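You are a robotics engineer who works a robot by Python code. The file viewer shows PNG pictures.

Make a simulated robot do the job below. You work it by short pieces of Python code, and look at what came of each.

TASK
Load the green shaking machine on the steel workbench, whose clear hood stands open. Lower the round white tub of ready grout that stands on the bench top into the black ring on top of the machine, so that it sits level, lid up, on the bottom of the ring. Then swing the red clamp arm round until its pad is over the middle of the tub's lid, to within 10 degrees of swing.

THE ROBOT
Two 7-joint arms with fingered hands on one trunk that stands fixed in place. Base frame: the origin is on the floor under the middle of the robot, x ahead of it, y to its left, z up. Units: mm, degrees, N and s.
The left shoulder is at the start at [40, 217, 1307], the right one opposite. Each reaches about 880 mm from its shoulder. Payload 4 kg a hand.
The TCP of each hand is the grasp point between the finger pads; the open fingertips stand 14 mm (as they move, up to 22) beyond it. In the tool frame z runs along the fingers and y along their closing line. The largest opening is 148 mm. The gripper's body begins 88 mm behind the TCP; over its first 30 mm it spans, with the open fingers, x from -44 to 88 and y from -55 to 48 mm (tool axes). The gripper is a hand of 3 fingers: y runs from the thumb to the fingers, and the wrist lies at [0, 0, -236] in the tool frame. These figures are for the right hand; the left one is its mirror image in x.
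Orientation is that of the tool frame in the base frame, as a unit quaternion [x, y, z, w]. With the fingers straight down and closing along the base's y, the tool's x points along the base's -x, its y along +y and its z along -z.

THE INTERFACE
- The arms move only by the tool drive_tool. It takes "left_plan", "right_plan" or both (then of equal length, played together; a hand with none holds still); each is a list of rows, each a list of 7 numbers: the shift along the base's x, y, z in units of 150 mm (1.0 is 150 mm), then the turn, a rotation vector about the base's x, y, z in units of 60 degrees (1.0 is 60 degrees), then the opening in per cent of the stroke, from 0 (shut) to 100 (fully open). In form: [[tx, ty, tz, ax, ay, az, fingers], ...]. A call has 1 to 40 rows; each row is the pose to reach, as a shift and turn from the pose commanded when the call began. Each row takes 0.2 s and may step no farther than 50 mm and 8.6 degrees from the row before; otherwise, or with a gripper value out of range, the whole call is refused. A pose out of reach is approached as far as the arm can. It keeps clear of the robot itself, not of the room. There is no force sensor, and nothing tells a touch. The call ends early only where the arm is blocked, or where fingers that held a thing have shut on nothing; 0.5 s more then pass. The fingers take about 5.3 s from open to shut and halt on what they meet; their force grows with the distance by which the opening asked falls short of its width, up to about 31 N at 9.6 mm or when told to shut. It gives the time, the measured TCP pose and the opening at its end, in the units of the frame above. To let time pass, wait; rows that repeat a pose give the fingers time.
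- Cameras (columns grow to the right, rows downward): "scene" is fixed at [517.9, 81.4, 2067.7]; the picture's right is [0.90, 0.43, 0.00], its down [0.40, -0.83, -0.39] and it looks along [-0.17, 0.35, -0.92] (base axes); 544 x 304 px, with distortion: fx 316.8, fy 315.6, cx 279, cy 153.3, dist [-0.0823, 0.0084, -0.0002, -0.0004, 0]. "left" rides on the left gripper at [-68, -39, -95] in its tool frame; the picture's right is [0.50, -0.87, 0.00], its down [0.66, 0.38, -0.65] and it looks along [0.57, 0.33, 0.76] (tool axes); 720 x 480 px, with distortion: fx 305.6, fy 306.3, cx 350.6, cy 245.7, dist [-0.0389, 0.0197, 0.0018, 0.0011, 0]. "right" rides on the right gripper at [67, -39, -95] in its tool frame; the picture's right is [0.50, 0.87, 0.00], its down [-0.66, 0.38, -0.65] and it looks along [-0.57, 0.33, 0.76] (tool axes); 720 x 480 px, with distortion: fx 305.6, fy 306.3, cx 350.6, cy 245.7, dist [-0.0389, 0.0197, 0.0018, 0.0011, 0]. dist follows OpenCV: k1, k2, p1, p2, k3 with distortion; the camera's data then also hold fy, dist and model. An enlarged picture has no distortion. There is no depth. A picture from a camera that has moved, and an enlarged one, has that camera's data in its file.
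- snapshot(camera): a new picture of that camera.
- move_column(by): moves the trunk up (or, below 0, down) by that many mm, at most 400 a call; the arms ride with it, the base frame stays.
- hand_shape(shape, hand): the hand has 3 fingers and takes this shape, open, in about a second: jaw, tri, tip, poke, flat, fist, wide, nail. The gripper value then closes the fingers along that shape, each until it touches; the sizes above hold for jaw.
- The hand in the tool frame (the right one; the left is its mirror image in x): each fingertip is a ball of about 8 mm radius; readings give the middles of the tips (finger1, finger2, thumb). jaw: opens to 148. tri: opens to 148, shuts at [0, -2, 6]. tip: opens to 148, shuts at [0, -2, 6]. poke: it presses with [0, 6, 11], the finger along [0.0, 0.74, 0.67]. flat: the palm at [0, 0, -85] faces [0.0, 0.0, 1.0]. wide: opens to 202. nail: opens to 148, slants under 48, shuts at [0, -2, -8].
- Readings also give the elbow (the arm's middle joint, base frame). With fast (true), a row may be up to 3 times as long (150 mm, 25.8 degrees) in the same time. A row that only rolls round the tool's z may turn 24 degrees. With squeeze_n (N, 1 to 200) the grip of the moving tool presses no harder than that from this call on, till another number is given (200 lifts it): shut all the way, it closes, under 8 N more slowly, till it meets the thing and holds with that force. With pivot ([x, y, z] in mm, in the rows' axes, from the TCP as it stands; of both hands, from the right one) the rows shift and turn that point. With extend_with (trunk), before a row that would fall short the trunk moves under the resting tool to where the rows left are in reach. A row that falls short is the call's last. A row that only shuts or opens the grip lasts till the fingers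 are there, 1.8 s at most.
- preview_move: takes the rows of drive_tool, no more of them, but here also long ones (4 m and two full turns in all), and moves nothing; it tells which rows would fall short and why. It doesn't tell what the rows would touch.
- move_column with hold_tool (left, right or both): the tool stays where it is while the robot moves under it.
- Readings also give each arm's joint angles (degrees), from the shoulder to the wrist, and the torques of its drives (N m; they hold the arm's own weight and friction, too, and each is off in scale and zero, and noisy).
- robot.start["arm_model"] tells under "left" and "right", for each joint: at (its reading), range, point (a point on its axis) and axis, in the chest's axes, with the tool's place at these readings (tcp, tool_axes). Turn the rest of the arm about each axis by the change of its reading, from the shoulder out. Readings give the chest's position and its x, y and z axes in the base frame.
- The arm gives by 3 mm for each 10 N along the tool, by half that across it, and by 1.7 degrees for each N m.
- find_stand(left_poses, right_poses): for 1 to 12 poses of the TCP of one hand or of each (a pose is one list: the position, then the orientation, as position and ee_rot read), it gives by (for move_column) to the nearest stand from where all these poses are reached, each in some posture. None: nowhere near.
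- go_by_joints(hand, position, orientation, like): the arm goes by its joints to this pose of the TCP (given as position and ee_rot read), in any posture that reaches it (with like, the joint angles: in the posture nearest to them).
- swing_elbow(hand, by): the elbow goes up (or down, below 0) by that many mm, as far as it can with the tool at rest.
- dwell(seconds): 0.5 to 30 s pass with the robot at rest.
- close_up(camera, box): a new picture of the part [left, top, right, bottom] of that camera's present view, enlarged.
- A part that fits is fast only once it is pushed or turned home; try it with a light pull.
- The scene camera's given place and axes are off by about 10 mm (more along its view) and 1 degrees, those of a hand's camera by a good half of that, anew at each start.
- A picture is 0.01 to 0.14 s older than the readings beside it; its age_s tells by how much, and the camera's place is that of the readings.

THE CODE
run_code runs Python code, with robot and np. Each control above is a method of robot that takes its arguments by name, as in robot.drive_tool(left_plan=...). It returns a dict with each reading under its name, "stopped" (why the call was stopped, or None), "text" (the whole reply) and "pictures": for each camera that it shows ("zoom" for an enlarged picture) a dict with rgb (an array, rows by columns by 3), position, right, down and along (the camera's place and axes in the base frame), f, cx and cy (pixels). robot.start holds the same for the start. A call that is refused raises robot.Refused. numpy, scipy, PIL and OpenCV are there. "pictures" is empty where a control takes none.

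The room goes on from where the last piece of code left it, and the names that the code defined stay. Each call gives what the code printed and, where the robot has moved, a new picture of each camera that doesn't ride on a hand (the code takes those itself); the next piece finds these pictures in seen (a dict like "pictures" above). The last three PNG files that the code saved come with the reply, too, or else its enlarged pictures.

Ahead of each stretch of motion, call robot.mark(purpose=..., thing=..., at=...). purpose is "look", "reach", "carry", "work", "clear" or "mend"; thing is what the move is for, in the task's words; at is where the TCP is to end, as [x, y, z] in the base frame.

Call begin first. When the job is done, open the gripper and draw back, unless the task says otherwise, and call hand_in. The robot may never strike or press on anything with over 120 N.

Request:
begin()

```text
The code runs in /workdir/runs/start0.
time_s: 0.0
left_position: [281.9, 354.5, 1469.9]
left_ee_rot: [0.0, 1.0, 0.0, -0.001]
left_grip_width: 148.0
left_shape: jaw
left_fingertips: [[-70.4, 41.8, 6.2], [70.4, 40.6, 5.6], [-0.8, -82.0, 6.2]]
left_joint angles: [5.8, 139.7, 26.6, 94.4, -87.3, 139.1, -119.0]
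left_joint torques: [4.08, 8.77, 4.36, -4.44, 0.02, 0.01, 0.04]
left_elbow: [39.0, 443.9, 1595.0]
right_position: [382.5, 9.5, 1449.7]
right_ee_rot: [0.0, 1.0, -0.001, -0.001]
right_grip_width: 147.9
right_shape: jaw
right_fingertips: [[71.3, 40.4, 5.9], [-71.1, 41.0, 5.8], [0.2, -82.0, 6.6]]
right_joint angles: [140.6, 7.0, -94.2, 72.5, -91.8, 134.5, 110.8]
right_joint torques: [13.21, 2.65, 5.23, -2.44, 0.0, 0.07, -0.16]
right_elbow: [273.6, -229.3, 1587.5]
trunk travel left (down, up): [-476.0, 29.0]
chest position: [5.5, 1.9, 1305.9]
chest axes: [[1.0, -0.0002, -0.003], [0.0002, 1.0, -0.0015], [0.003, 0.0015, 1.0]]
at 0 s; pictures: scene
```

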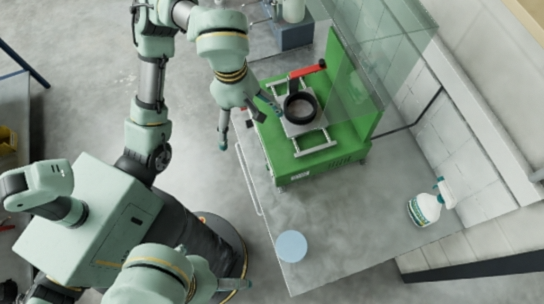

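```python
from PIL import Image
import json
print(robot.start.keys())
print(json.dumps(robot.start['arm_model'],default=str))
for k,v in robot.start['pictures']['scene'].items():
    if k!='rgb': print(k,v)
z1=robot.close_up(camera='scene',box=[230,20,400,200])
z2=robot.close_up(camera='scene',box=[250,215,340,280])
def sv(p,n): Image.fromarray(np.asarray(p['rgb']).astype('uint8')).save(n)
def info(p): print({k:v for k,v in p.items() if k!='rgb'}, np.asarray(p['rgb']).shape)
Z1=z1['pictures']['zoom'];Z2=z2['pictures']['zoom']
sv(Z1,'z1.png');sv(Z2,'z2.png');info(Z1);info(Z2)
```

```text
dict_keys(['stopped', 'text', 'time_s', 'left_position', 'left_ee_rot', 'left_grip_width', 'left_shape', 'left_fingertips', 'left_joint angles', 'left_joint torques', 'left_elbow', 'right_position', 'right_ee_rot', 'right_grip_width', 'right_shape', 'right_fingertips', 'right_joint angles', 'right_joint torques', 'right_elbow', 'trunk travel left (down, up)', 'chest position', 'chest axes', 'pictures', 'arm_model'])
{"left": {"at": [5.81, 139.72, 26.55, 94.39, -87.34, 139.1, -119.0], "range": [[-66.0, 170.0], [-23.0, 147.0], [-147.0, 147.0], [2.0, 144.0], [-164.0, 164.0], [-164.0, 164.0], [-172.0, 172.0]], "point": [[36.1, 144.4, 1.1], [36.1, 214.6, 1.3], [27.4, 285.3, 84.5], [33.0, 440.0, 290.2], [109.3, 423.9, 342.3], [272.3, 350.2, 402.9], [272.6, 350.3, 347.9]], "axis": [[0.0, -1.0, -0.0015], [0.9946, -0.0002, 0.1042], [0.0795, -0.6453, -0.7598], [0.5048, 0.6833, -0.5275], [-0.8631, 0.39, -0.3208], [-0.423, 0.7565, 0.4988], [-0.0054, -0.0012, 1.0]], "slides": [false, false, false, false, false, false, false], "tcp": [273.6, 350.5, 167.2], "tool_axes": [[-1.0, -0.0007, -0.0054], [-0.0007, 1.0, 0.0012], [0.0054, 0.0012, -1.0]]}, "right": {"at": [140.63, 6.99, -94.18, 72.55, -91.79, 134.49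, 110.78], "range": [[-66.0, 170.0], [-23.0, 147.0], [-147.0, 147.0], [2.0, 144.0], [-164.0, 164.0], [-164.0, 164.0], [-172.0, 172.0]], "point": [[36.2, -148.4, 0.7], [36.2, -218.5, 0.6], [104.9, -232.0, 84.9], [269.3, -233.7, 282.9], [314.1, -165.4, 329.2], [373.6, 6.0, 381.7], [373.9, 6.0, 326.7]], "axis": [[0.0, -1.0, -0.0015], [0.7749, 0.001, -0.632], [0.6273, -0.1229, 0.769], [-0.7673, 0.0714, 0.6373], [0.3152, 0.9074, 0.2778], [-0.305, 0.8103, -0.5004], [0.0042, 0.0014, -1.0]], "slides": [false, false, false, false, false, false, false], "tcp": [374.6, 6.3, 146.1], "tool_axes": [[-1.0, 0.0002, -0.0042], [0.0002, 1.0, 0.0013], [0.0042, 0.0014, -1.0]]}}
position [ 517.9   81.4 2067.7]
right [0.903  0.4296 0.    ]
down [ 0.3962 -0.8328 -0.3867]
along [-0.1661  0.3492 -0.9222]
f 316.8
cx 279.0
cy 153.3
fy 315.6
dist [-0.0823  0.0084 -0.0002 -0.0004  0.    ]
model radial
age_s 0.047
{'position': array([ 517.9,   81.4, 2067.7]), 'right': array([0.903 , 0.4296, 0.    ]), 'down': array([ 0.3962, -0.8328, -0.3867]), 'along': array([-0.1661,  0.3492, -0.9222]), 'f': 525.6, 'cx': 210.1, 'cy': 228.1, 'age_s': 0.047} (307, 544, 3)
{'position': array([ 517.9,   81.4, 2067.7]), 'right': array([0.903 , 0.4296, 0.    ]), 'down': array([ 0.3962, -0.8328, -0.3867]), 'along': array([-0.1661,  0.3492, -0.9222]), 'f': 1447.0, 'cx': 197.3, 'cy': -283.8, 'age_s': 0.047} (307, 544, 3)
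at 0 s; pictures: z1.png, z2.png
```

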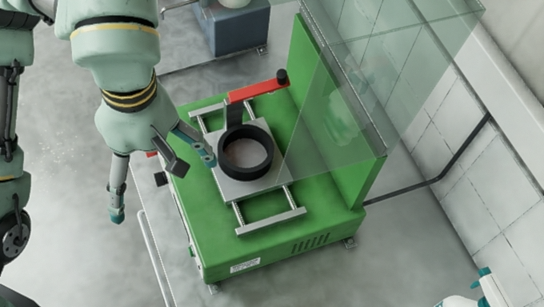

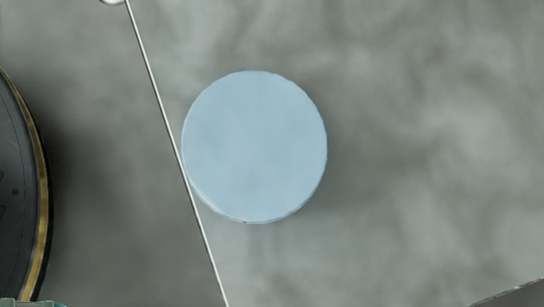

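```python
R0=robot.snapshot(camera='right')['pictures']['right'];L0=robot.snapshot(camera='left')['pictures']['left']
sv(R0,'r0.png');sv(L0,'l0.png');info(R0);info(L0)
Z0=robot.close_up(camera='scene',box=[0,0,544,304])['pictures']['zoom'];sv(Z0,'z0.png');info(Z0)
```

```text
{'position': array([ 316.1,  -28.4, 1543.8]), 'right': array([-0.4985,  0.8669, -0.0022]), 'down': array([0.6563, 0.379 , 0.6524]), 'along': array([ 0.5664,  0.3237, -0.7579]), 'f': 305.6, 'cx': 350.6, 'cy': 245.7, 'fy': 306.3, 'dist': array([-0.0389,  0.0197,  0.0018,  0.0011,  0.    ]), 'model': 'radial', 'age_s': 0.03} (480, 720, 3)
{'position': array([ 351.1,  316.1, 1564.4]), 'right': array([-0.5005, -0.8658,  0.0011]), 'down': array([-0.6547,  0.3793,  0.6538]), 'along': array([-0.5665,  0.3265, -0.7566]), 'f': 305.6, 'cx': 350.6, 'cy': 245.7, 'fy': 306.3, 'dist': array([-0.0389,  0.0197,  0.0018,  0.0011,  0.    ]), 'model': 'radial', 'age_s': 0.042} (480, 720, 3)
{'position': array([ 517.9,   81.4, 2067.7]), 'right': array([0.903 , 0.4296, 0.    ]), 'down': array([ 0.3962, -0.8328, -0.3867]), 'along': array([-0.1661,  0.3492, -0.9222]), 'f': 290.2, 'cx': 279.5, 'cy': 154.8, 'age_s': 0.047} (307, 544, 3)
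at 0 s; pictures: r0.png, l0.png, z0.png
```

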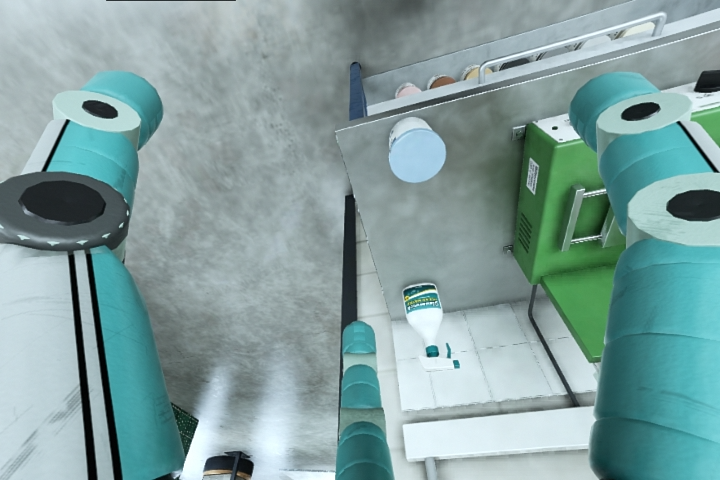

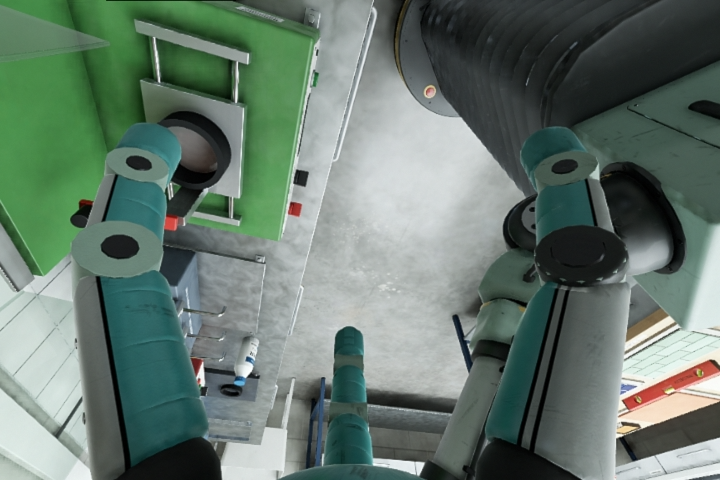

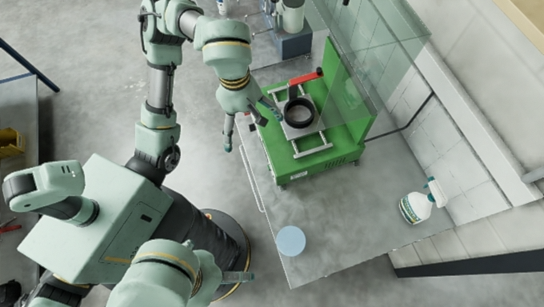

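```python
import cv2
from scipy.spatial.transform import Rotation as Rot
def zoom(cam,box,n=None,scale=1):
    p=robot.close_up(camera=cam,box=box)['pictures']['zoom']
    if n:
        im=Image.fromarray(np.asarray(p['rgb']).astype('uint8'))
        if scale!=1: im=im.resize((im.width*scale,im.height*scale),Image.BICUBIC)
        im.save(n)
    return p
def ray(p,u,v):
    fy=p.get('fy',p['f'])
    if 'dist' in p:
        K=np.array([[p['f'],0,p['cx']],[0,fy,p['cy']],[0,0,1]])
        x,y=cv2.undistortPoints(np.array([[[u,v]]],float),K,np.array(p['dist']))[0,0]
    else: x=(u-p['cx'])/p['f'];y=(v-p['cy'])/fy
    d=np.array(p['along'])+x*np.array(p['right'])+y*np.array(p['down'])
    return np.array(p['position'],float),d/np.linalg.norm(d)
def atz(p,u,v,z):
    o,d=ray(p,u,v);return o+d*(z-o[2])/d[2]
def proj(p,P):
    P=np.atleast_2d(np.array(P,float))-p['position']
    z=P@p['along'];x=P@p['right']/z;y=P@p['down']/z
    if 'dist' in p:
        k1,k2,p1,p2,k3=p['dist'];r2=x*x+y*y;s=1+k1*r2+k2*r2*r2
        x,y=x*s+2*p1*x*y+p2*(r2+2*x*x),y*s+p1*(r2+2*y*y)+2*p2*x*y
    return np.c_[p['cx']+p['f']*x,p['cy']+p.get('fy',p['f'])*y]
def tri(*obs):
    A=np.zeros((3,3));b=np.zeros(3);rs=[]
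    for p,u,v in obs:
        o,d=ray(p,u,v);M=np.eye(3)-np.outer(d,d);A+=M;b+=M@o;rs.append((o,M))
    X=np.linalg.solve(A,b);return X.round(1),[round(float(np.linalg.norm(M@(X-o))),1) for o,M in rs]
ZS=zoom('scene',[250,50,350,160],'a.png',2)
ZR=zoom('right',[357,105,477,190],'b.png')
ZL=zoom('left',[60,85,270,245],'c.png')
for p in (ZS,ZR,ZL):info(p)
```

```text
{'position': array([ 517.9,   81.4, 2067.7]), 'right': array([0.903 , 0.4296, 0.    ]), 'down': array([ 0.3962, -0.8328, -0.3867]), 'along': array([-0.1661,  0.3492, -0.9222]), 'f': 870.1, 'cx': 213.3, 'cy': 288.5, 'age_s': 0.047} (307, 544, 3)
{'position': array([ 316.1,  -28.4, 1543.8]), 'right': array([-0.4985,  0.8669, -0.0022]), 'down': array([0.6563, 0.379 , 0.6524]), 'along': array([ 0.5664,  0.3237, -0.7579]), 'f': 1698.0, 'cx': -13.4, 'cy': 791.5, 'age_s': 0.03} (482, 720, 3)
{'position': array([ 351.1,  316.1, 1564.4]), 'right': array([-0.5005, -0.8658,  0.0011]), 'down': array([-0.6547,  0.3793,  0.6538]), 'along': array([-0.5665,  0.3265, -0.7566]), 'f': 898.9, 'cx': 916.5, 'cy': 484.3, 'age_s': 0.042} (482, 720, 3)
at 0 s; pictures: a.png, b.png, c.png
```

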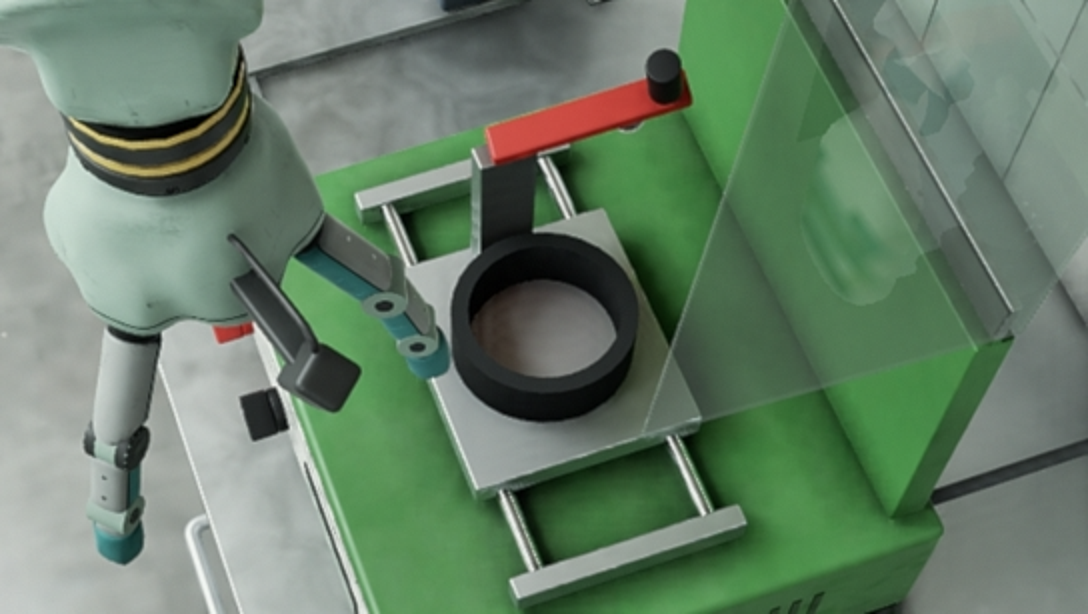

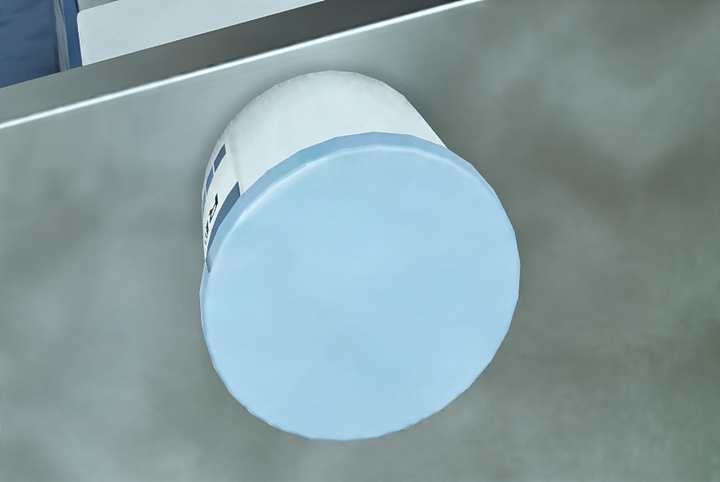

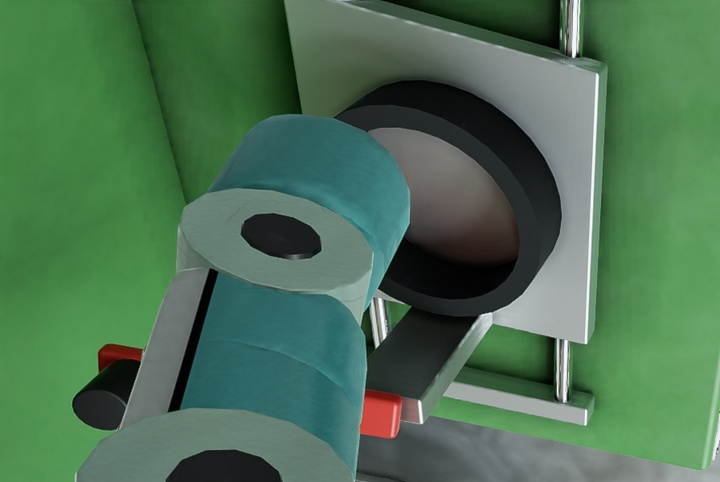

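```python
S0=robot.start['pictures']['scene']
ZS2=zoom('scene',[250,110,390,200],'a.png',2)
ZR2=zoom('right',[470,105,680,300],'b.png')
ZL2=zoom('left',[100,0,340,160],'c.png')
for p in (ZS2,ZR2,ZL2):info(p)
```

```text
{'position': array([ 517.9,   81.4, 2067.7]), 'right': array([0.903 , 0.4296, 0.    ]), 'down': array([ 0.3962, -0.8328, -0.3867]), 'along': array([-0.1661,  0.3492, -0.9222]), 'f': 1064.2, 'cx': 132.0, 'cy': 147.6, 'age_s': 0.047} (307, 544, 3)
{'position': array([ 316.1,  -28.4, 1543.8]), 'right': array([-0.4985,  0.8669, -0.0022]), 'down': array([0.6563, 0.379 , 0.6524]), 'along': array([ 0.5664,  0.3237, -0.7579]), 'f': 743.9, 'cx': -193.1, 'cy': 349.1, 'age_s': 0.03} (482, 720, 3)
{'position': array([ 351.1,  316.1, 1564.4]), 'right': array([-0.5005, -0.8658,  0.0011]), 'down': array([-0.6547,  0.3793,  0.6538]), 'along': array([-0.5665,  0.3265, -0.7566]), 'f': 891.2, 'cx': 750.0, 'cy': 732.7, 'age_s': 0.042} (482, 720, 3)
at 0 s; pictures: a.png, b.png, c.png
```

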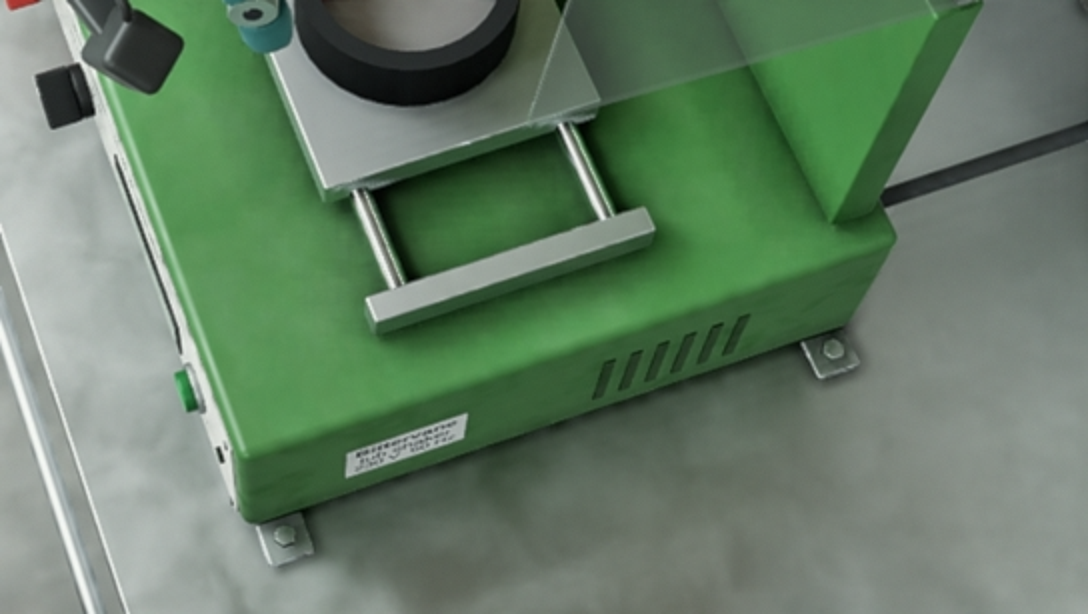

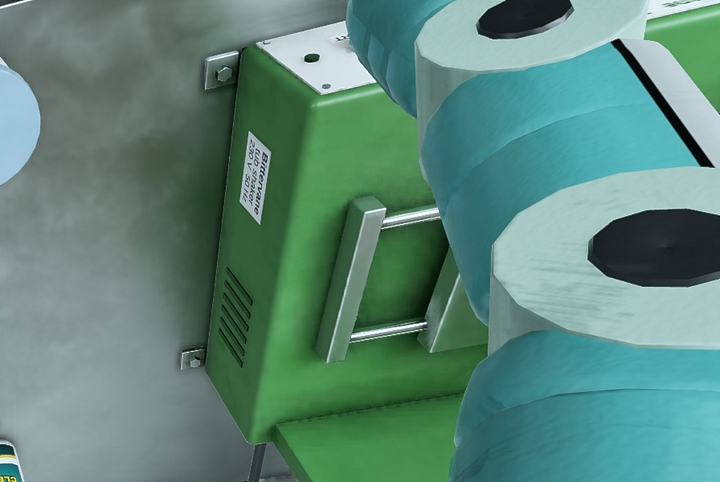

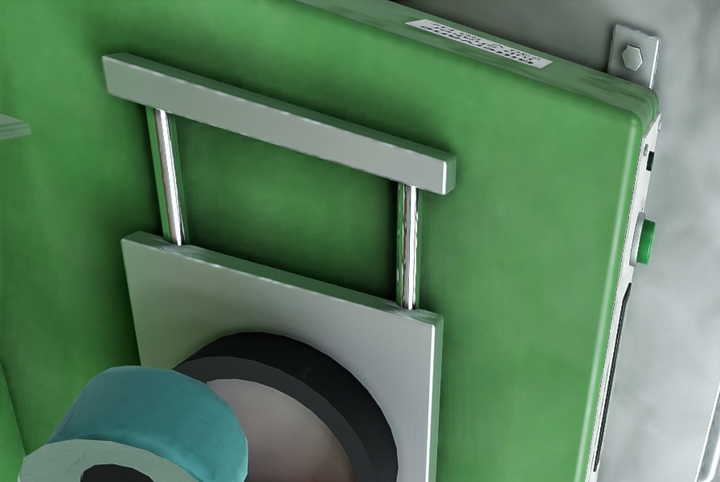

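```python
ZS3=zoom('scene',[270,52,345,100],'a.png',2)
ZS4=zoom('scene',[280,0,460,140],'b.png',2)
ZL3=zoom('left',[0,0,260,290],'c.png')
for p in (ZS3,ZS4,ZL3):info(p)
```

```text
{'position': array([ 517.9,   81.4, 2067.7]), 'right': array([0.903 , 0.4296, 0.    ]), 'down': array([ 0.3962, -0.8328, -0.3867]), 'along': array([-0.1661,  0.3492, -0.9222]), 'f': 1974.4, 'cx': 91.8, 'cy': 641.3, 'age_s': 0.047} (307, 544, 3)
{'position': array([ 517.9,   81.4, 2067.7]), 'right': array([0.903 , 0.4296, 0.    ]), 'down': array([ 0.3962, -0.8328, -0.3867]), 'along': array([-0.1661,  0.3492, -0.9222]), 'f': 656.6, 'cx': 73.7, 'cy': 334.8, 'age_s': 0.047} (307, 544, 3)
{'position': array([ 351.1,  316.1, 1564.4]), 'right': array([-0.5005, -0.8658,  0.0011]), 'down': array([-0.6547,  0.3793,  0.6538]), 'along': array([-0.5665,  0.3265, -0.7566]), 'f': 497.9, 'cx': 611.3, 'cy': 409.3, 'age_s': 0.042} (482, 720, 3)
at 0 s; pictures: a.png, b.png, c.png
```

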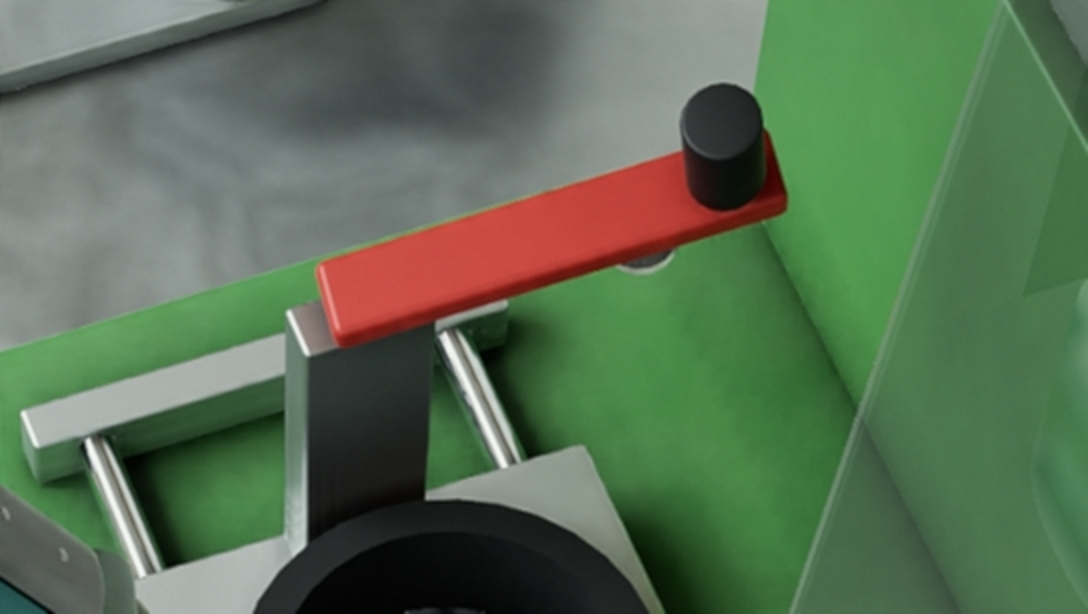

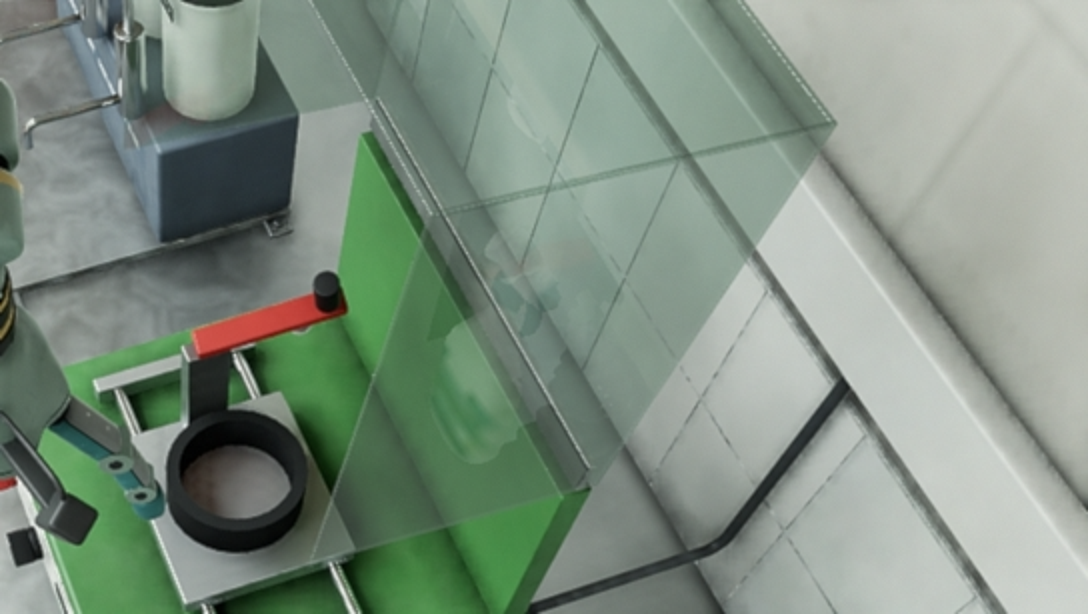

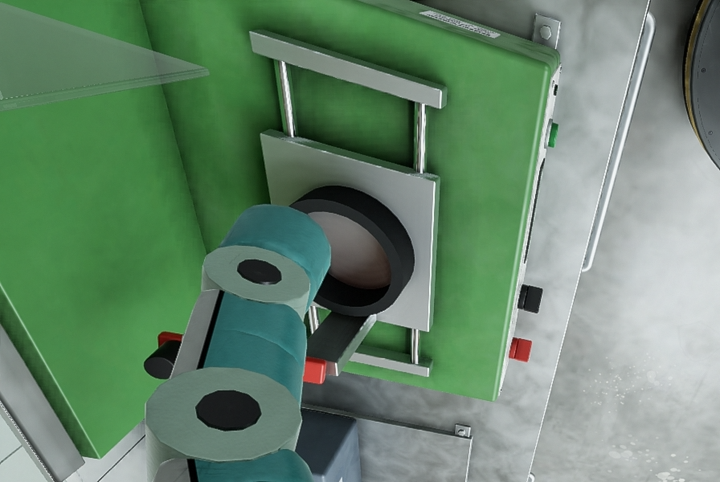

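```python
from scipy.optimize import least_squares
def h(u,v): return ((u+.5)/2-.5,(v+.5)/2-.5)
for p in (ZS,ZS2,ZS3,ZS4,Z0,Z1,Z2,S0): p['cam']='scene'
for p in (ZR,ZR2,R0): p['cam']='right'
for p in (ZL,ZL2,ZL3,L0): p['cam']='left'
F={
'bolt1':[(ZS2,*h(284,536)),(ZR2,224,75),(ZL2,632,58)],
'bolt2':[(ZS2,*h(834,348)),(ZR2,195,362)],
'barA':[(ZS2,*h(376,323)),(ZR2,365,211),(ZL2,445,160)],
'barB':[(ZS2,*h(365,298)),(ZR2,386,208),(ZL2,444,194)],
'barC':[(ZS2,*h(656,229)),(ZR2,327,361),(ZL2,103,55)],
'barD':[(ZS2,*h(645,207)),(ZR2,344,359),(ZL2,107,91)],
'plA':[(ZS2,*h(324,190)),(ZL2,436,323)],
'plC':[(ZS2,*h(600,104)),(ZL2,122,239),(ZR2,431,352)],
'post+':[(ZS3,*h(287,311)),(ZL,420,423)],
'post-':[(ZS3,*h(306,355)),(ZL,421,398)],
'knob':[(ZS3,*h(722,121)),(ZL,100,410)],
'hoodtip':[(ZS2,*h(528,121)),(ZL3,208,72)],
'bar2B':[(ZS3,*h(21,412)),(ZL,586,425)],
}
for k,o in F.items(): print(k,tri(*o))
print('lid',tri((Z2,255,146),(ZR,361,293)))
```

```text
bolt1 (array([357.8, 402.4, 887.8]), [22.1, 14.4, 9.7])
bolt2 (array([612.7, 658.1, 877.1]), [16.9, 16.9])
barA (array([ 369.9,  491.4, 1027.4]), [20.6, 14.7, 7.5])
barB (array([ 359.2,  501. , 1029.7]), [20.4, 13.9, 7.8])
barC (array([ 485.3,  608.6, 1022.7]), [18.9, 15.1, 7.6])
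barD (array([ 475.1,  617.9, 1024.5]), [19.1, 14.7, 7.4])
plA (array([281.4, 673.9, 737.6]), [0.4, 0.4])
plC (array([ 428.4,  658.8, 1039.3]), [21.3, 7.5, 15.5])
post+ (array([ 244.1,  696.1, 1170.7]), [12.9, 12.9])
post- (array([ 250. ,  698.1, 1152.7]), [12.8, 12.8])
knob (array([ 336.9,  779.8, 1210.3]), [11.8, 11.8])
hoodtip (array([ 433.7,  535.5, 1216.2]), [3.7, 3.7])
bar2B (array([ 189.5,  637.6, 1155.9]), [12.6, 12.6])
lid (array([494.6, 220.6, 935.2]), [13.4, 13.4])
at 0 s; pictures: none, as the robot has not moved
```

```python
ZS5=zoom('scene',[195,85,300,160],'a.png',2)
ZS6=zoom('scene',[160,200,340,304],'b.png',2)
ZR3=zoom('right',[320,0,700,200],'c.png')
st=robot.start
def tips(st,hd):
    R=Rot.from_quat(st[hd+'_ee_rot']);return np.array(st[hd+'_position'])+R.apply(np.array(st[hd+'_fingertips']))
print(tips(st,'left'),proj(ZS5,tips(st,'left'))*2)
print(tips(st,'right'),proj(ZS6,tips(st,'right'))*2)
print(proj(R0,tips(st,'right')),proj(L0,tips(st,'left')))
```

```text
[[ 352.28745921  396.3        1463.55921254]
 [ 211.48894081  395.1        1464.44081106]
 [ 282.68759841  272.5        1463.6984124 ]] [[748.40602872 211.98336893]
 [293.98588374  25.7875256 ]
 [297.61863111 486.87991609]]
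[[ 311.18826182   49.88826182 1443.86182348]
 [ 453.58817582   50.48817582 1443.67582365]
 [ 382.28696443  -72.51303557 1443.26442607]] [[116.91884456 288.1038516 ]
 [492.4590539  484.17019929]
 [ 95.81200519 770.08482775]]
[[566.36412112 127.38355477]
 [350.75142861 339.16808877]
 [136.89417878 128.70386842]] [[144.27106087 138.94073093]
 [352.9413418  340.56993782]
 [565.28169836 133.65383049]]
at 0 s; pictures: a.png, b.png, c.png
```

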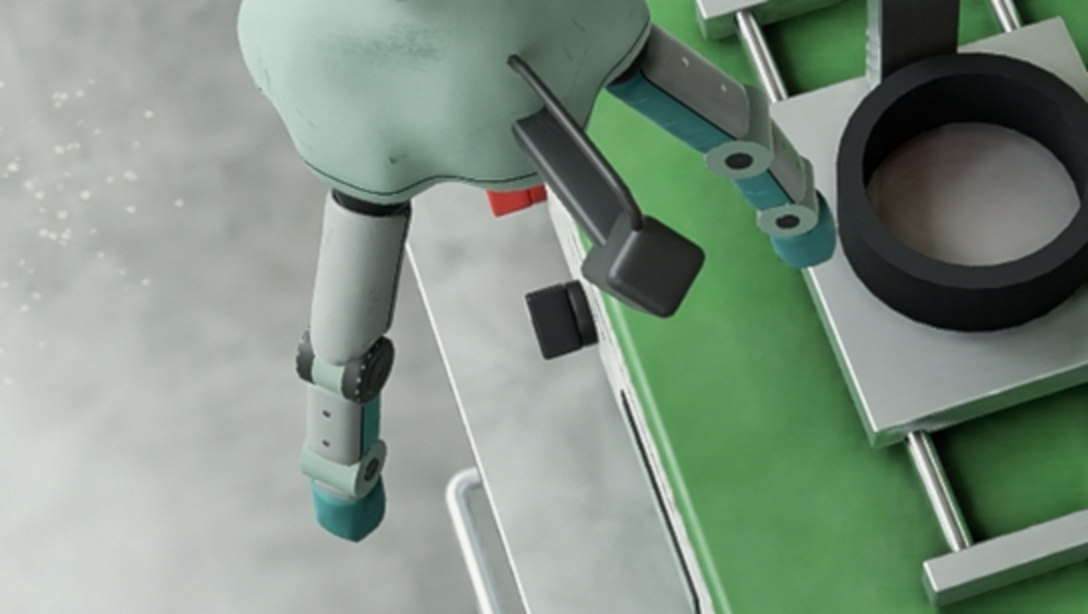

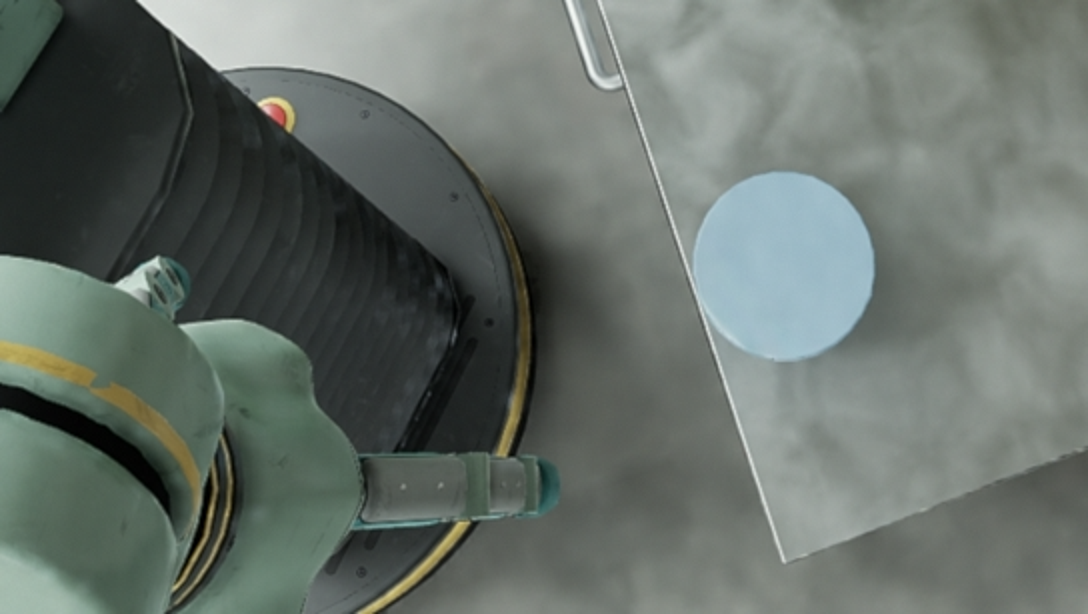

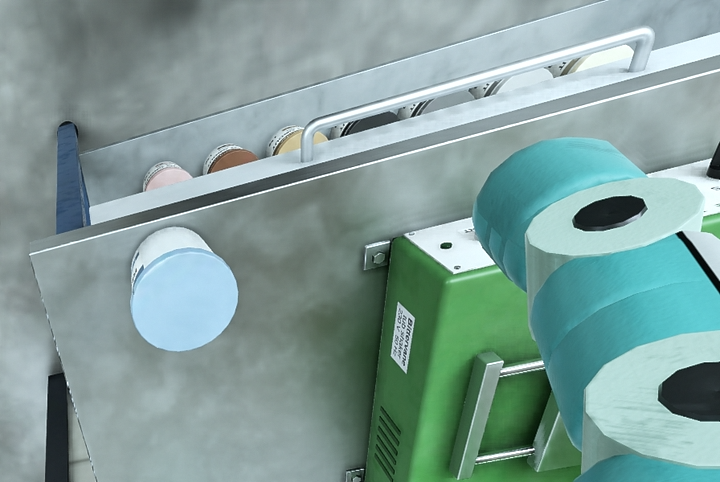

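```python
for p in (ZS5,ZS6): p['cam']='scene'
ZR3['cam']='right'
F['lid']=[(Z2,255,146),(ZR,361,293)]
F['corner']=[(ZS6,*h(785,562)),(ZR3,30,254)]
KN=[(ZS5,*h(803,240),tips(st,'left')[0]),(ZS5,*h(350,512),tips(st,'left')[2]),(ZS6,*h(538,487),tips(st,'right')[1]),(ZS6,*h(168,283),tips(st,'right')[0])]
CAMS=['scene','left','right']
CE={c:np.zeros(6) for c in CAMS}
def cor(p,ce=None):
    e=(ce or CE)[p['cam']]
    M=np.c_[p['right'],p['down'],p['along']]
    q=dict(p);q['position']=p['position']+M@e[:3]
    M2=M@Rot.from_rotvec(np.radians(e[3:])).as_matrix()
    q['right'],q['down'],q['along']=M2.T
    return q
def BA(F,levels=(),verbose=True):
    names=list(F)
    X0=np.array([tri(*[(cor(p),u,v) for p,u,v in F[k]])[0] for k in names])
    def res(x,parts=False):
        ce={c:x[6*i:6*i+6] for i,c in enumerate(CAMS)};X=x[18:].reshape(-1,3);r=[];cache={};out={}
        def C(p):
            if id(p) not in cache: cache[id(p)]=cor(p,ce)
            return cache[id(p)]
        for k,P in zip(names,X):
            out[k]=[]
            for p,u,v in F[k]:
                e=proj(C(p),P)[0]-[u,v];out[k].append(e.round(1).tolist())
                r+=list(e/np.hypot(1.0,p['f']*0.001))
        for p,u,v,P in KN: r+=list((proj(C(p),P)[0]-[u,v])/(p['f']*3/650))
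        for c in CAMS:
            s=np.array([7,7,14,1,1,1])*(1 if c=='scene' else .55);r+=list(ce[c]/s)
        for g in levels:
            zz=np.array([X[names.index(k),2] for k in g]);r+=list((zz-zz.mean())/0.5)
        return out if parts else np.array(r)
    x0=np.r_[np.concatenate([CE[c] for c in CAMS]),X0.ravel()]
    s=least_squares(res,x0,loss='soft_l1',x_scale='jac')
    for i,c in enumerate(CAMS): CE[c]=s.x[6*i:6*i+6]
    sd=np.sqrt(np.diag(np.linalg.inv(s.jac.T@s.jac)))
    X=s.x[18:].reshape(-1,3);o=res(s.x,True)
    if verbose:
        for i,c in enumerate(CAMS): print(c,CE[c].round(2),sd[6*i:6*i+6].round(2))
        for i,k in enumerate(names): print(k,X[i].round(1),sd[18+3*i:21+3*i].round(1),o[k])
    return dict(zip(names,X))
LV=[('barA','barB','barC','barD','bar2B'),('bolt1','bolt2'),('plA','plC'),('post+','post-')]
PT=BA(F,LV)
```

```text
scene [-1.59  2.26 -9.45  0.64 -1.02  0.32] [5.01 5.   5.61 0.41 0.42 0.35]
left [ 0.34 -0.06 -3.37  0.38  0.05 -0.17] [2.94 2.77 5.68 0.41 0.38 0.37]
right [-5.51 -0.39  5.24 -0.14 -0.38 -0.04] [5.   3.6  4.4  0.35 0.43 0.38]
bolt1 [354.7 395.7 896.6] [ 4.6  6.  12.6] [[0.5, -0.4], [0.1, -0.9], [-0.2, -0.3]]
bolt2 [600.3 638.1 896.6] [ 6.1  9.5 12.6] [[-0.2, 0.7], [0.4, 0.5]]
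barA [ 367.1  485.4 1032.7] [ 4.1  6.1 10. ] [[0.0, -0.4], [-0.5, 0.8], [0.5, 0.4]]
barB [ 356.4  496.2 1032.7] [ 4.2  6.2 10. ] [[0.6, -0.3], [0.2, -0.6], [-0.1, -0.3]]
barC [ 481.   598.  1032.7] [ 4.6  7.6 10. ] [[-0.6, 0.7], [-0.3, 0.4], [-0.2, 0.3]]
barD [ 471.2  608.8 1032.7] [ 4.6  7.8 10. ] [[0.1, 0.1], [0.1, -0.1], [-0.0, -0.1]]
plA [ 311.5  539.3 1043.6] [ 4.4  6.9 10.6] [[-0.0, 0.3], [-0.1, 0.1]]
plC [ 424.9  652.9 1043.6] [ 4.6  8.7 10.6] [[-0.6, -1.7], [0.0, -0.4], [-0.1, -0.1]]
post+ [ 228.2  713.5 1153. ] [ 5.5 10.4 11.4] [[1.2, -0.9], [0.5, -0.2]]
post- [ 239.7  699.8 1152.9] [ 5.4 10.2 11.4] [[-0.1, 2.1], [-0.3, 0.6]]
knob [ 329.5  769.1 1224. ] [ 4.6 10.   9.1] [[-0.6, -0.6], [-0.1, -0.3]]
hoodtip [ 422.7  501.1 1275.9] [3.2 6.3 9.3] [[-0.0, 0.1], [-0.0, 0.0]]
bar2B [ 129.6  724.8 1032.7] [ 6.5  9.3 10. ] [[0.1, -0.0], [0.1, 0.0]]
lid [481.3 204.4 977.8] [ 4.2  4.3 10.9] [[-0.3, -1.1], [-0.6, 0.1]]
corner [551.2  56.2 879.7] [ 5.4  4.6 14.2] [[-0.0, 0.8], [0.6, 0.0]]
at 0 s; pictures: none, as the robot has not moved
```

```python
def fitc(P):
    P=np.array(P)[:,:2];A=np.c_[2*P,np.ones(len(P))];s=np.linalg.lstsq(A,(P**2).sum(1),rcond=None)[0]
    r=np.sqrt(s[2]+s[0]**2+s[1]**2);return s[:2].round(1),round(r,1),round(float(np.std(np.linalg.norm(P-s[:2],axis=1))),2)
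lidR=[(380,146),(450,162),(497,205),(520,275),(500,350),(440,410),(340,440),(260,418),(215,365),(203,300),(230,225),(300,166)]
print('lid',fitc([atz(cor(ZR),u,v,980) for u,v in lidR]))
bot=[(335,70),(375,80),(405,98),(290,78),(255,97),(230,122)]
for z in (880,885,890,895): print('bot',z,fitc([atz(cor(ZR),u,v,z) for u,v in bot]),[round(np.linalg.norm(atz(cor(ZR),u,v,z)[:2]-PT['lid'][:2]),1) for u,v in bot])
ZS7=zoom('scene',[275,82,330,132],'a.png',2);ZS7['cam']='scene'
ZL4=zoom('left',[140,100,260,215],'b.png');ZL4['cam']='left'
ZR4=zoom('right',[440,240,720,480],'c.png');ZR4['cam']='right'
```

```text
lid (array([483.4, 205.3]), np.float64(54.3), 0.48)
bot 880 (array([483.1, 204.1]), np.float64(45.0), 0.19) [np.float64(43.7), np.float64(42.9), np.float64(43.4), np.float64(44.1), np.float64(44.6), np.float64(45.0)]
bot 885 (array([481.9, 202.4]), np.float64(44.6), 0.19) [np.float64(45.3), np.float64(44.0), np.float64(44.0), np.float64(45.9), np.float64(46.4), np.float64(46.5)]
bot 890 (array([480.7, 200.6]), np.float64(44.3), 0.18) [np.float64(46.9), np.float64(45.3), np.float64(44.7), np.float64(47.7), np.float64(48.1), np.float64(48.1)]
bot 895 (array([479.4, 198.8]), np.float64(43.9), 0.18) [np.float64(48.6), np.float64(46.5), np.float64(45.4), np.float64(49.5), np.float64(49.9), np.float64(49.6)]
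at 0 s; pictures: a.png, b.png, c.png
```

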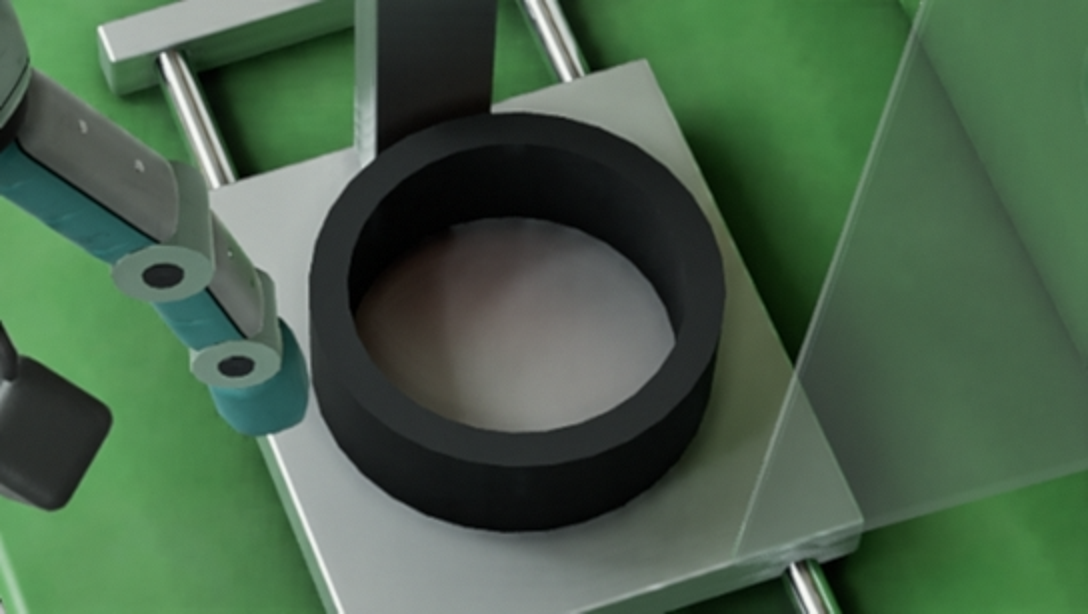

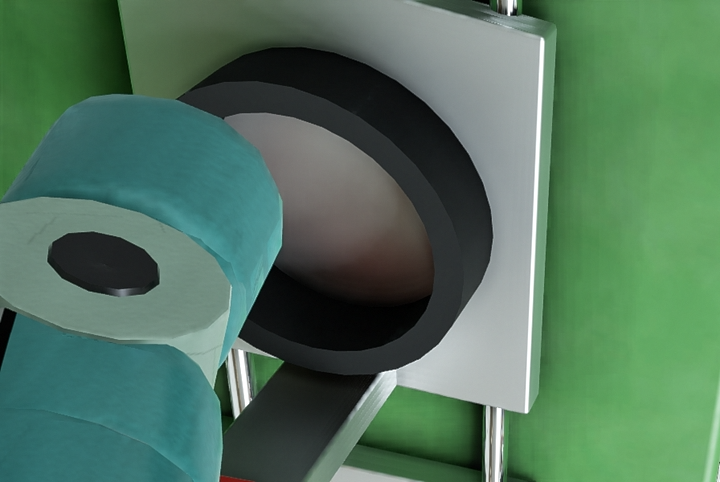

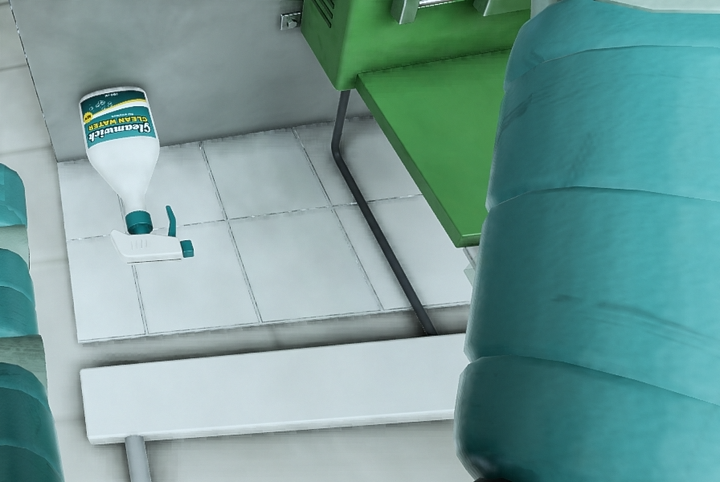

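```python
inS=[(348,290),(368,215),(430,165),(520,144),(605,167),(665,225),(682,295),(660,365),(600,415),(515,433),(430,412),(368,355)]
outS=[(310,290),(335,205),(420,135),(520,112),(630,140),(700,205),(725,285),(700,375),(620,442),(515,466),(410,440),(335,370)]
inL=[(240,113),(300,120),(365,150),(415,210),(434,270),(418,322),(380,347),(325,351),(265,330)]
outL=[(215,84),(280,85),(350,107),(420,170),(460,245),(455,315),(410,362),(345,375),(270,356)]
botS=[(360,465),(430,513),(515,531),(600,513),(665,467)]
botL=[(240,57),(310,47),(380,68),(450,125),(487,195),(492,250)]
for z in (1075,1080,1085,1090):
    print(z,fitc([atz(cor(ZS7),*h(*q),z) for q in inS]),fitc([atz(cor(ZS7),*h(*q),z) for q in outS]),fitc([atz(cor(ZL4),*q,z) for q in inL]),fitc([atz(cor(ZL4),*q,z) for q in outL]))
print(fitc([atz(cor(ZS7),*h(*q),1043.6) for q in botS]),fitc([atz(cor(ZL4),*q,1043.6) for q in botL]))
print('plate',atz(cor(ZS7),*h(646,60),1043.6),atz(cor(ZL4),528,413,1043.6))
# machine frame
ex=PT['barC']-PT['barA'];ex[2]=0;ex/=np.linalg.norm(ex);ey=np.cross([0,0,1],ex);print(ex,ey)
print('wall top',tri((cor(ZS4),*h(563,496)),(cor(ZR4),463,237)))
def onplane(p,u,v,P,n):
    o,d=ray(cor(p),u,v);return o+d*np.dot(P-o,n)/np.dot(d,n)
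for q in [(313,561),(430,212),(835,124),(590,487)]: print(onplane(ZS4,*h(*q),PT['hoodtip'],ey))
for z in (1170,1180,1190):
    print(z,[atz(cor(ZS3),*h(*q),z).round(0) for q in [(318,265),(340,336),(785,193),(765,128),(726,175)]])
print('red',tri((cor(ZS3),*h(318,265)),(cor(ZL),390,438)),tri((cor(ZS3),*h(340,336)),(cor(ZL),391,401)))
```

```text
1075 (array([302.7, 666.6]), np.float64(51.0), 0.28) (array([303.3, 667.2]), np.float64(62.6), 0.44) (array([303.4, 668.8]), np.float64(52.0), 0.37) (array([303.6, 668.4]), np.float64(63.7), 0.58)
1080 (array([303.8, 663.7]), np.float64(50.7), 0.28) (array([304.4, 664.3]), np.float64(62.3), 0.44) (array([303.9, 665.2]), np.float64(51.4), 0.37) (array([304.1, 664.8]), np.float64(63.1), 0.57)
1085 (array([304.9, 660.7]), np.float64(50.5), 0.28) (array([305.5, 661.3]), np.float64(62.0), 0.43) (array([304.4, 661.6]), np.float64(50.9), 0.37) (array([304.6, 661.2]), np.float64(62.4), 0.56)
1090 (array([306. , 657.8]), np.float64(50.2), 0.28) (array([306.5, 658.4]), np.float64(61.7), 0.43) (array([304.9, 658. ]), np.float64(50.4), 0.36) (array([305.1, 657.6]), np.float64(61.8), 0.56)
(array([305.8, 660.1]), np.float64(59.7), 0.13) (array([304.9, 660.4]), np.float64(61.8), 0.23)
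plate [ 299.47481499  780.3199316  1043.6       ] [ 184.84929979  667.96353608 1043.6       ]
[0.71103412 0.70315751 0.        ] [-0.70315751  0.71103412  0.        ]
wall top (array([ 565.7,  652.8, 1232.5]), [1.6, 1.6])
[ 423.93973429  502.36341353 1276.88233457]
[ 441.11644853  519.34984945 1601.58450754]
[ 599.33923772  675.8198956  1579.26244577]
[ 578.45090957  655.16296187 1252.72139681]
1170 [array([ 234.,  719., 1170.]), array([ 250.,  699., 1170.]), array([ 344.,  797., 1170.]), array([ 330.,  816., 1170.]), array([ 326.,  796., 1170.])]
1180 [array([ 238.,  712., 1180.]), array([ 253.,  693., 1180.]), array([ 346.,  789., 1180.]), array([ 332.,  807., 1180.]), array([ 328.,  788., 1180.])]
1190 [array([ 241.,  705., 1190.]), array([ 256.,  686., 1190.]), array([ 348.,  781., 1190.]), array([ 334.,  799., 1190.]), array([ 331.,  780., 1190.])]
red (array([ 235.9,  715.7, 1174.5]), [0.0, 0.0]) (array([ 250.8,  699. , 1170.4]), [0.5, 0.5])
at 0 s; pictures: none, as the robot has not moved
```

```python
RD=Rot.from_quat([0,1,0,0])
def ori(yaw,tilt=0,head=0):
    # fingers lean by tilt toward heading head
    ax=np.array([np.sin(np.radians(head)),-np.cos(np.radians(head)),0])
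    return Rot.from_rotvec(ax*np.radians(tilt))*Rot.from_euler('z',yaw,degrees=True)*RD
cmdP=np.array(st['left_position'],float);cmdR=Rot.from_quat(st['left_ee_rot'])
def rows(poses):
    return [[*((np.array(P)-cmdP)/150),*(np.degrees((R*cmdR.inv()).as_rotvec())/60),float(g)] for P,R,g in poses]
pl=[([482,204,1080],ori(0),100),([482,204,958],ori(0),100),([482,204,1150],ori(0),100),([290,400,1200],ori(25),100),([230,560,1200],ori(45),100),([305,661,1190],ori(45),100),([305,661,1120],ori(45),100),([305,661,1240],ori(45),100),([326,795,1240],ori(105,20,64),100),([326,795,1190],ori(105,20,64),100),([360,715,1190],ori(75,20,64),100),([327,638,1190],ori(45,20,64),100)]
r=robot.preview_move(left_plan=rows(pl));print(r)
AM=st['arm_model']['left']
def fk(q,cp=None):
    Rm=np.eye(3);t=np.zeros(3);pts=[]
    for i in range(7):
        a=np.array(AM['axis'][i]);p=np.array(AM['point'][i]);pts.append(Rm@p+t)
        Ri=Rot.from_rotvec(a/np.linalg.norm(a)*np.radians(q[i]-AM['at'][i])).as_matrix()
        t=t+Rm@(p-Ri@p);Rm=Rm@Ri
    c=np.array(st['chest position'] if cp is None else cp)
    return Rm@AM['tcp']+t+c,Rm@np.array(AM['tool_axes']).T,np.array(pts)+c
def ik(P,R,q0):
    lo,hi=np.array(AM['range']).T
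    def f(q):
        p,M,_=fk(q);return np.r_[p-P,300*(Rot.from_matrix(M)*R.inv()).as_rotvec(),0.02*(q-q0)]
    s=least_squares(f,np.clip(q0,lo+.1,hi-.1),bounds=(lo,hi));return s.x,np.linalg.norm(s.fun[:6])
q=np.array(AM['at']);P0,R0_=cmdP,cmdR
for P,R,g in pl:
    for s in np.linspace(.2,1,5):
        q,e=ik(P0+(np.array(P)-P0)*s,Rot.from_rotvec((R*R0_.inv()).as_rotvec()*s)*R0_,q)
    P0,R0_=np.array(P),R
    print(P,q.round(0),round(e,1),fk(q)[2][3].round(0))
```

```text
{'stopped': None, 'text': 'left hand would fall short: row 2, 3, 5, 6, 8, 9 (row 2: joint 1, 2 at its end (1 is at the shoulder); short by 77.0 mm and 0.0 degrees; another posture of the arm reaches the last pose; with extend_with the robot looks for a place from which the rows are in reach)\nleft fingertips at the last pose, as now bent (base frame): [[346.0, 714.0, 1213.0], [249.0, 621.0, 1167.0], [385.0, 582.0, 1177.0]]', 'left hand would fall short': 'row 2, 3, 5, 6, 8, 9 (row 2: joint 1, 2 at its end (1 is at the shoulder); short by 77.0 mm and 0.0 degrees; another posture of the arm reaches the last pose; with extend_with the robot looks for a place from which the rows are in reach)', 'left fingertips at the last pose, as now bent (base frame)': [[346.0, 714.0, 1213.0], [249.0, 621.0, 1167.0], [385.0, 582.0, 1177.0]], 'pictures': {}}
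[482, 204, 1080] [-60. 147.  46. 106. -90.  70. -51.] 0.0 [ 328.  397. 1447.]
[482, 204, 958] [-66. 147.  34. 110. -94.  48. -39.] 42.4 [ 340.  401. 1414.]
[482, 204, 1150] [-53. 146.  49. 104. -86.  79. -58.] 0.0 [ 307.  399. 1482.]
[290, 400, 1200] [  -0.  103.   18.  130. -107.  116.  -60.] 0.0 [  70.  569. 1402.]
[230, 560, 1200] [  43.  118.  -41.  113. -103.  106.  -76.] 0.0 [ -49.  547. 1437.]
[305, 661, 1190] [  15.  108.  -18.   81. -108.  110.  -94.] 0.0 [  42.  567. 1415.]
[305, 661, 1120] [  22.  103.  -30.   85. -108.  101.  -88.] 0.0 [  40.  576. 1380.]
[305, 661, 1240] [   9.  114.  -13.   77. -104.  113.  -99.] 0.0 [  48.  553. 1451.]
[326, 795, 1240] [   4.  106.   -3.   62. -118.   99.  -44.] 0.0 [  64.  567. 1411.]
[326, 795, 1190] [  13.  101.  -12.   66. -122.   96.  -39.] 0.0 [  55.  576. 1378.]
[360, 715, 1190] [  10.  105.  -11.   84. -121.   95.  -51.] 0.0 [  55.  571. 1399.]
[327, 638, 1190] [  24.  113.  -28.  106. -116.   91.  -64.] 0.0 [  13.  558. 1436.]
at 0 s; pictures: scene
```

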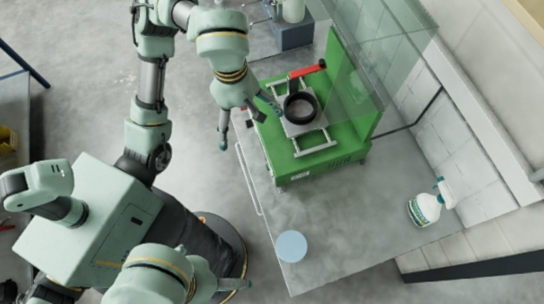

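```python
for dz in (90,120,150,180):
  for y0 in (0,45):
    pl=[([482,204,1080],ori(y0),100),([482,204,950],ori(y0),100),([482,204,1050],ori(y0),100),([400,330,1180],ori((y0*2+45)/3),100),([260,520,1215],ori(45),100),([305,661,1190],ori(45),100),([305,661,1120],ori(45),100),([305,661,1240],ori(45),100),([326,795,1240],ori(105,25,64),100),([326,795,1190],ori(105,25,64),100),([360,715,1190],ori(75,25,64),100),([327,638,1190],ori(45,25,64),100)]
    r=robot.preview_move(left_plan=rows([(np.array(P)+[0,0,dz],R,g) for P,R,g in pl]));print(dz,y0,r['text'].split('\n')[0])
dz=130
q=np.array(AM['at']);P0,R0_=cmdP,cmdR
for P,R,g in pl:
    P=np.array(P)+[0,0,dz]
    for s in np.linspace(.2,1,5):
        q,e=ik(P0+(np.array(P)-P0)*s,Rot.from_rotvec((R*R0_.inv()).as_rotvec()*s)*R0_,q)
    P0,R0_=np.array(P),R
    print(P-[0,0,dz],q.round(0),round(e,1),fk(q)[2][3].round(0)-[0,0,dz])
```

```text
90 0 every row is in reach
90 45 every row is in reach
120 0 every row is in reach
120 45 every row is in reach
150 0 every row is in reach
150 45 every row is in reach
180 0 every row is in reach
180 45 every row is in reach
[ 482  204 1080] [-47. 147.  50. 101. -82.  87. -20.] 0.0 [ 289.  396. 1380.]
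[482 204 950] [-61. 146.  48. 106. -91.  71.  -6.] 0.0 [ 329.  400. 1313.]
[ 482  204 1050] [-50. 146.  50. 103. -84.  83. -17.] 0.0 [ 298.  399. 1365.]
[ 400  330 1180] [-23. 131.  40. 105. -86. 108. -43.] 0.0 [ 164.  478. 1403.]
[ 260  520 1215] [  23.  122.   -4.  100. -104.  131.  -86.] 0.0 [  -6.  527. 1366.]
[ 305  661 1190] [   2.  121.   -4.   66. -105.  125. -111.] 0.0 [  66.  532. 1362.]
[ 305  661 1120] [   9.  112.   -9.   76. -109.  119. -102.] 0.0 [  49.  556. 1314.]
[ 305  661 1240] [  -4.  127.   -4.   56. -102.  130. -122.] 0.0 [  85.  509. 1393.]
[ 326  795 1240] [  -5.  118.    7.   49. -115.  106.  -55.] 0.0 [  85.  536. 1351.]
[ 326  795 1190] [   3.  112.    3.   59. -120.  104.  -47.] 0.0 [  64.  554. 1317.]
[ 360  715 1190] [   5.  115.    1.   77. -119.  104.  -60.] 0.0 [  57.  546. 1336.]
[ 327  638 1190] [  20.  119.  -10.   99. -117.  106.  -77.] 0.0 [   9.  537. 1352.]
at 0 s; pictures: scene
```

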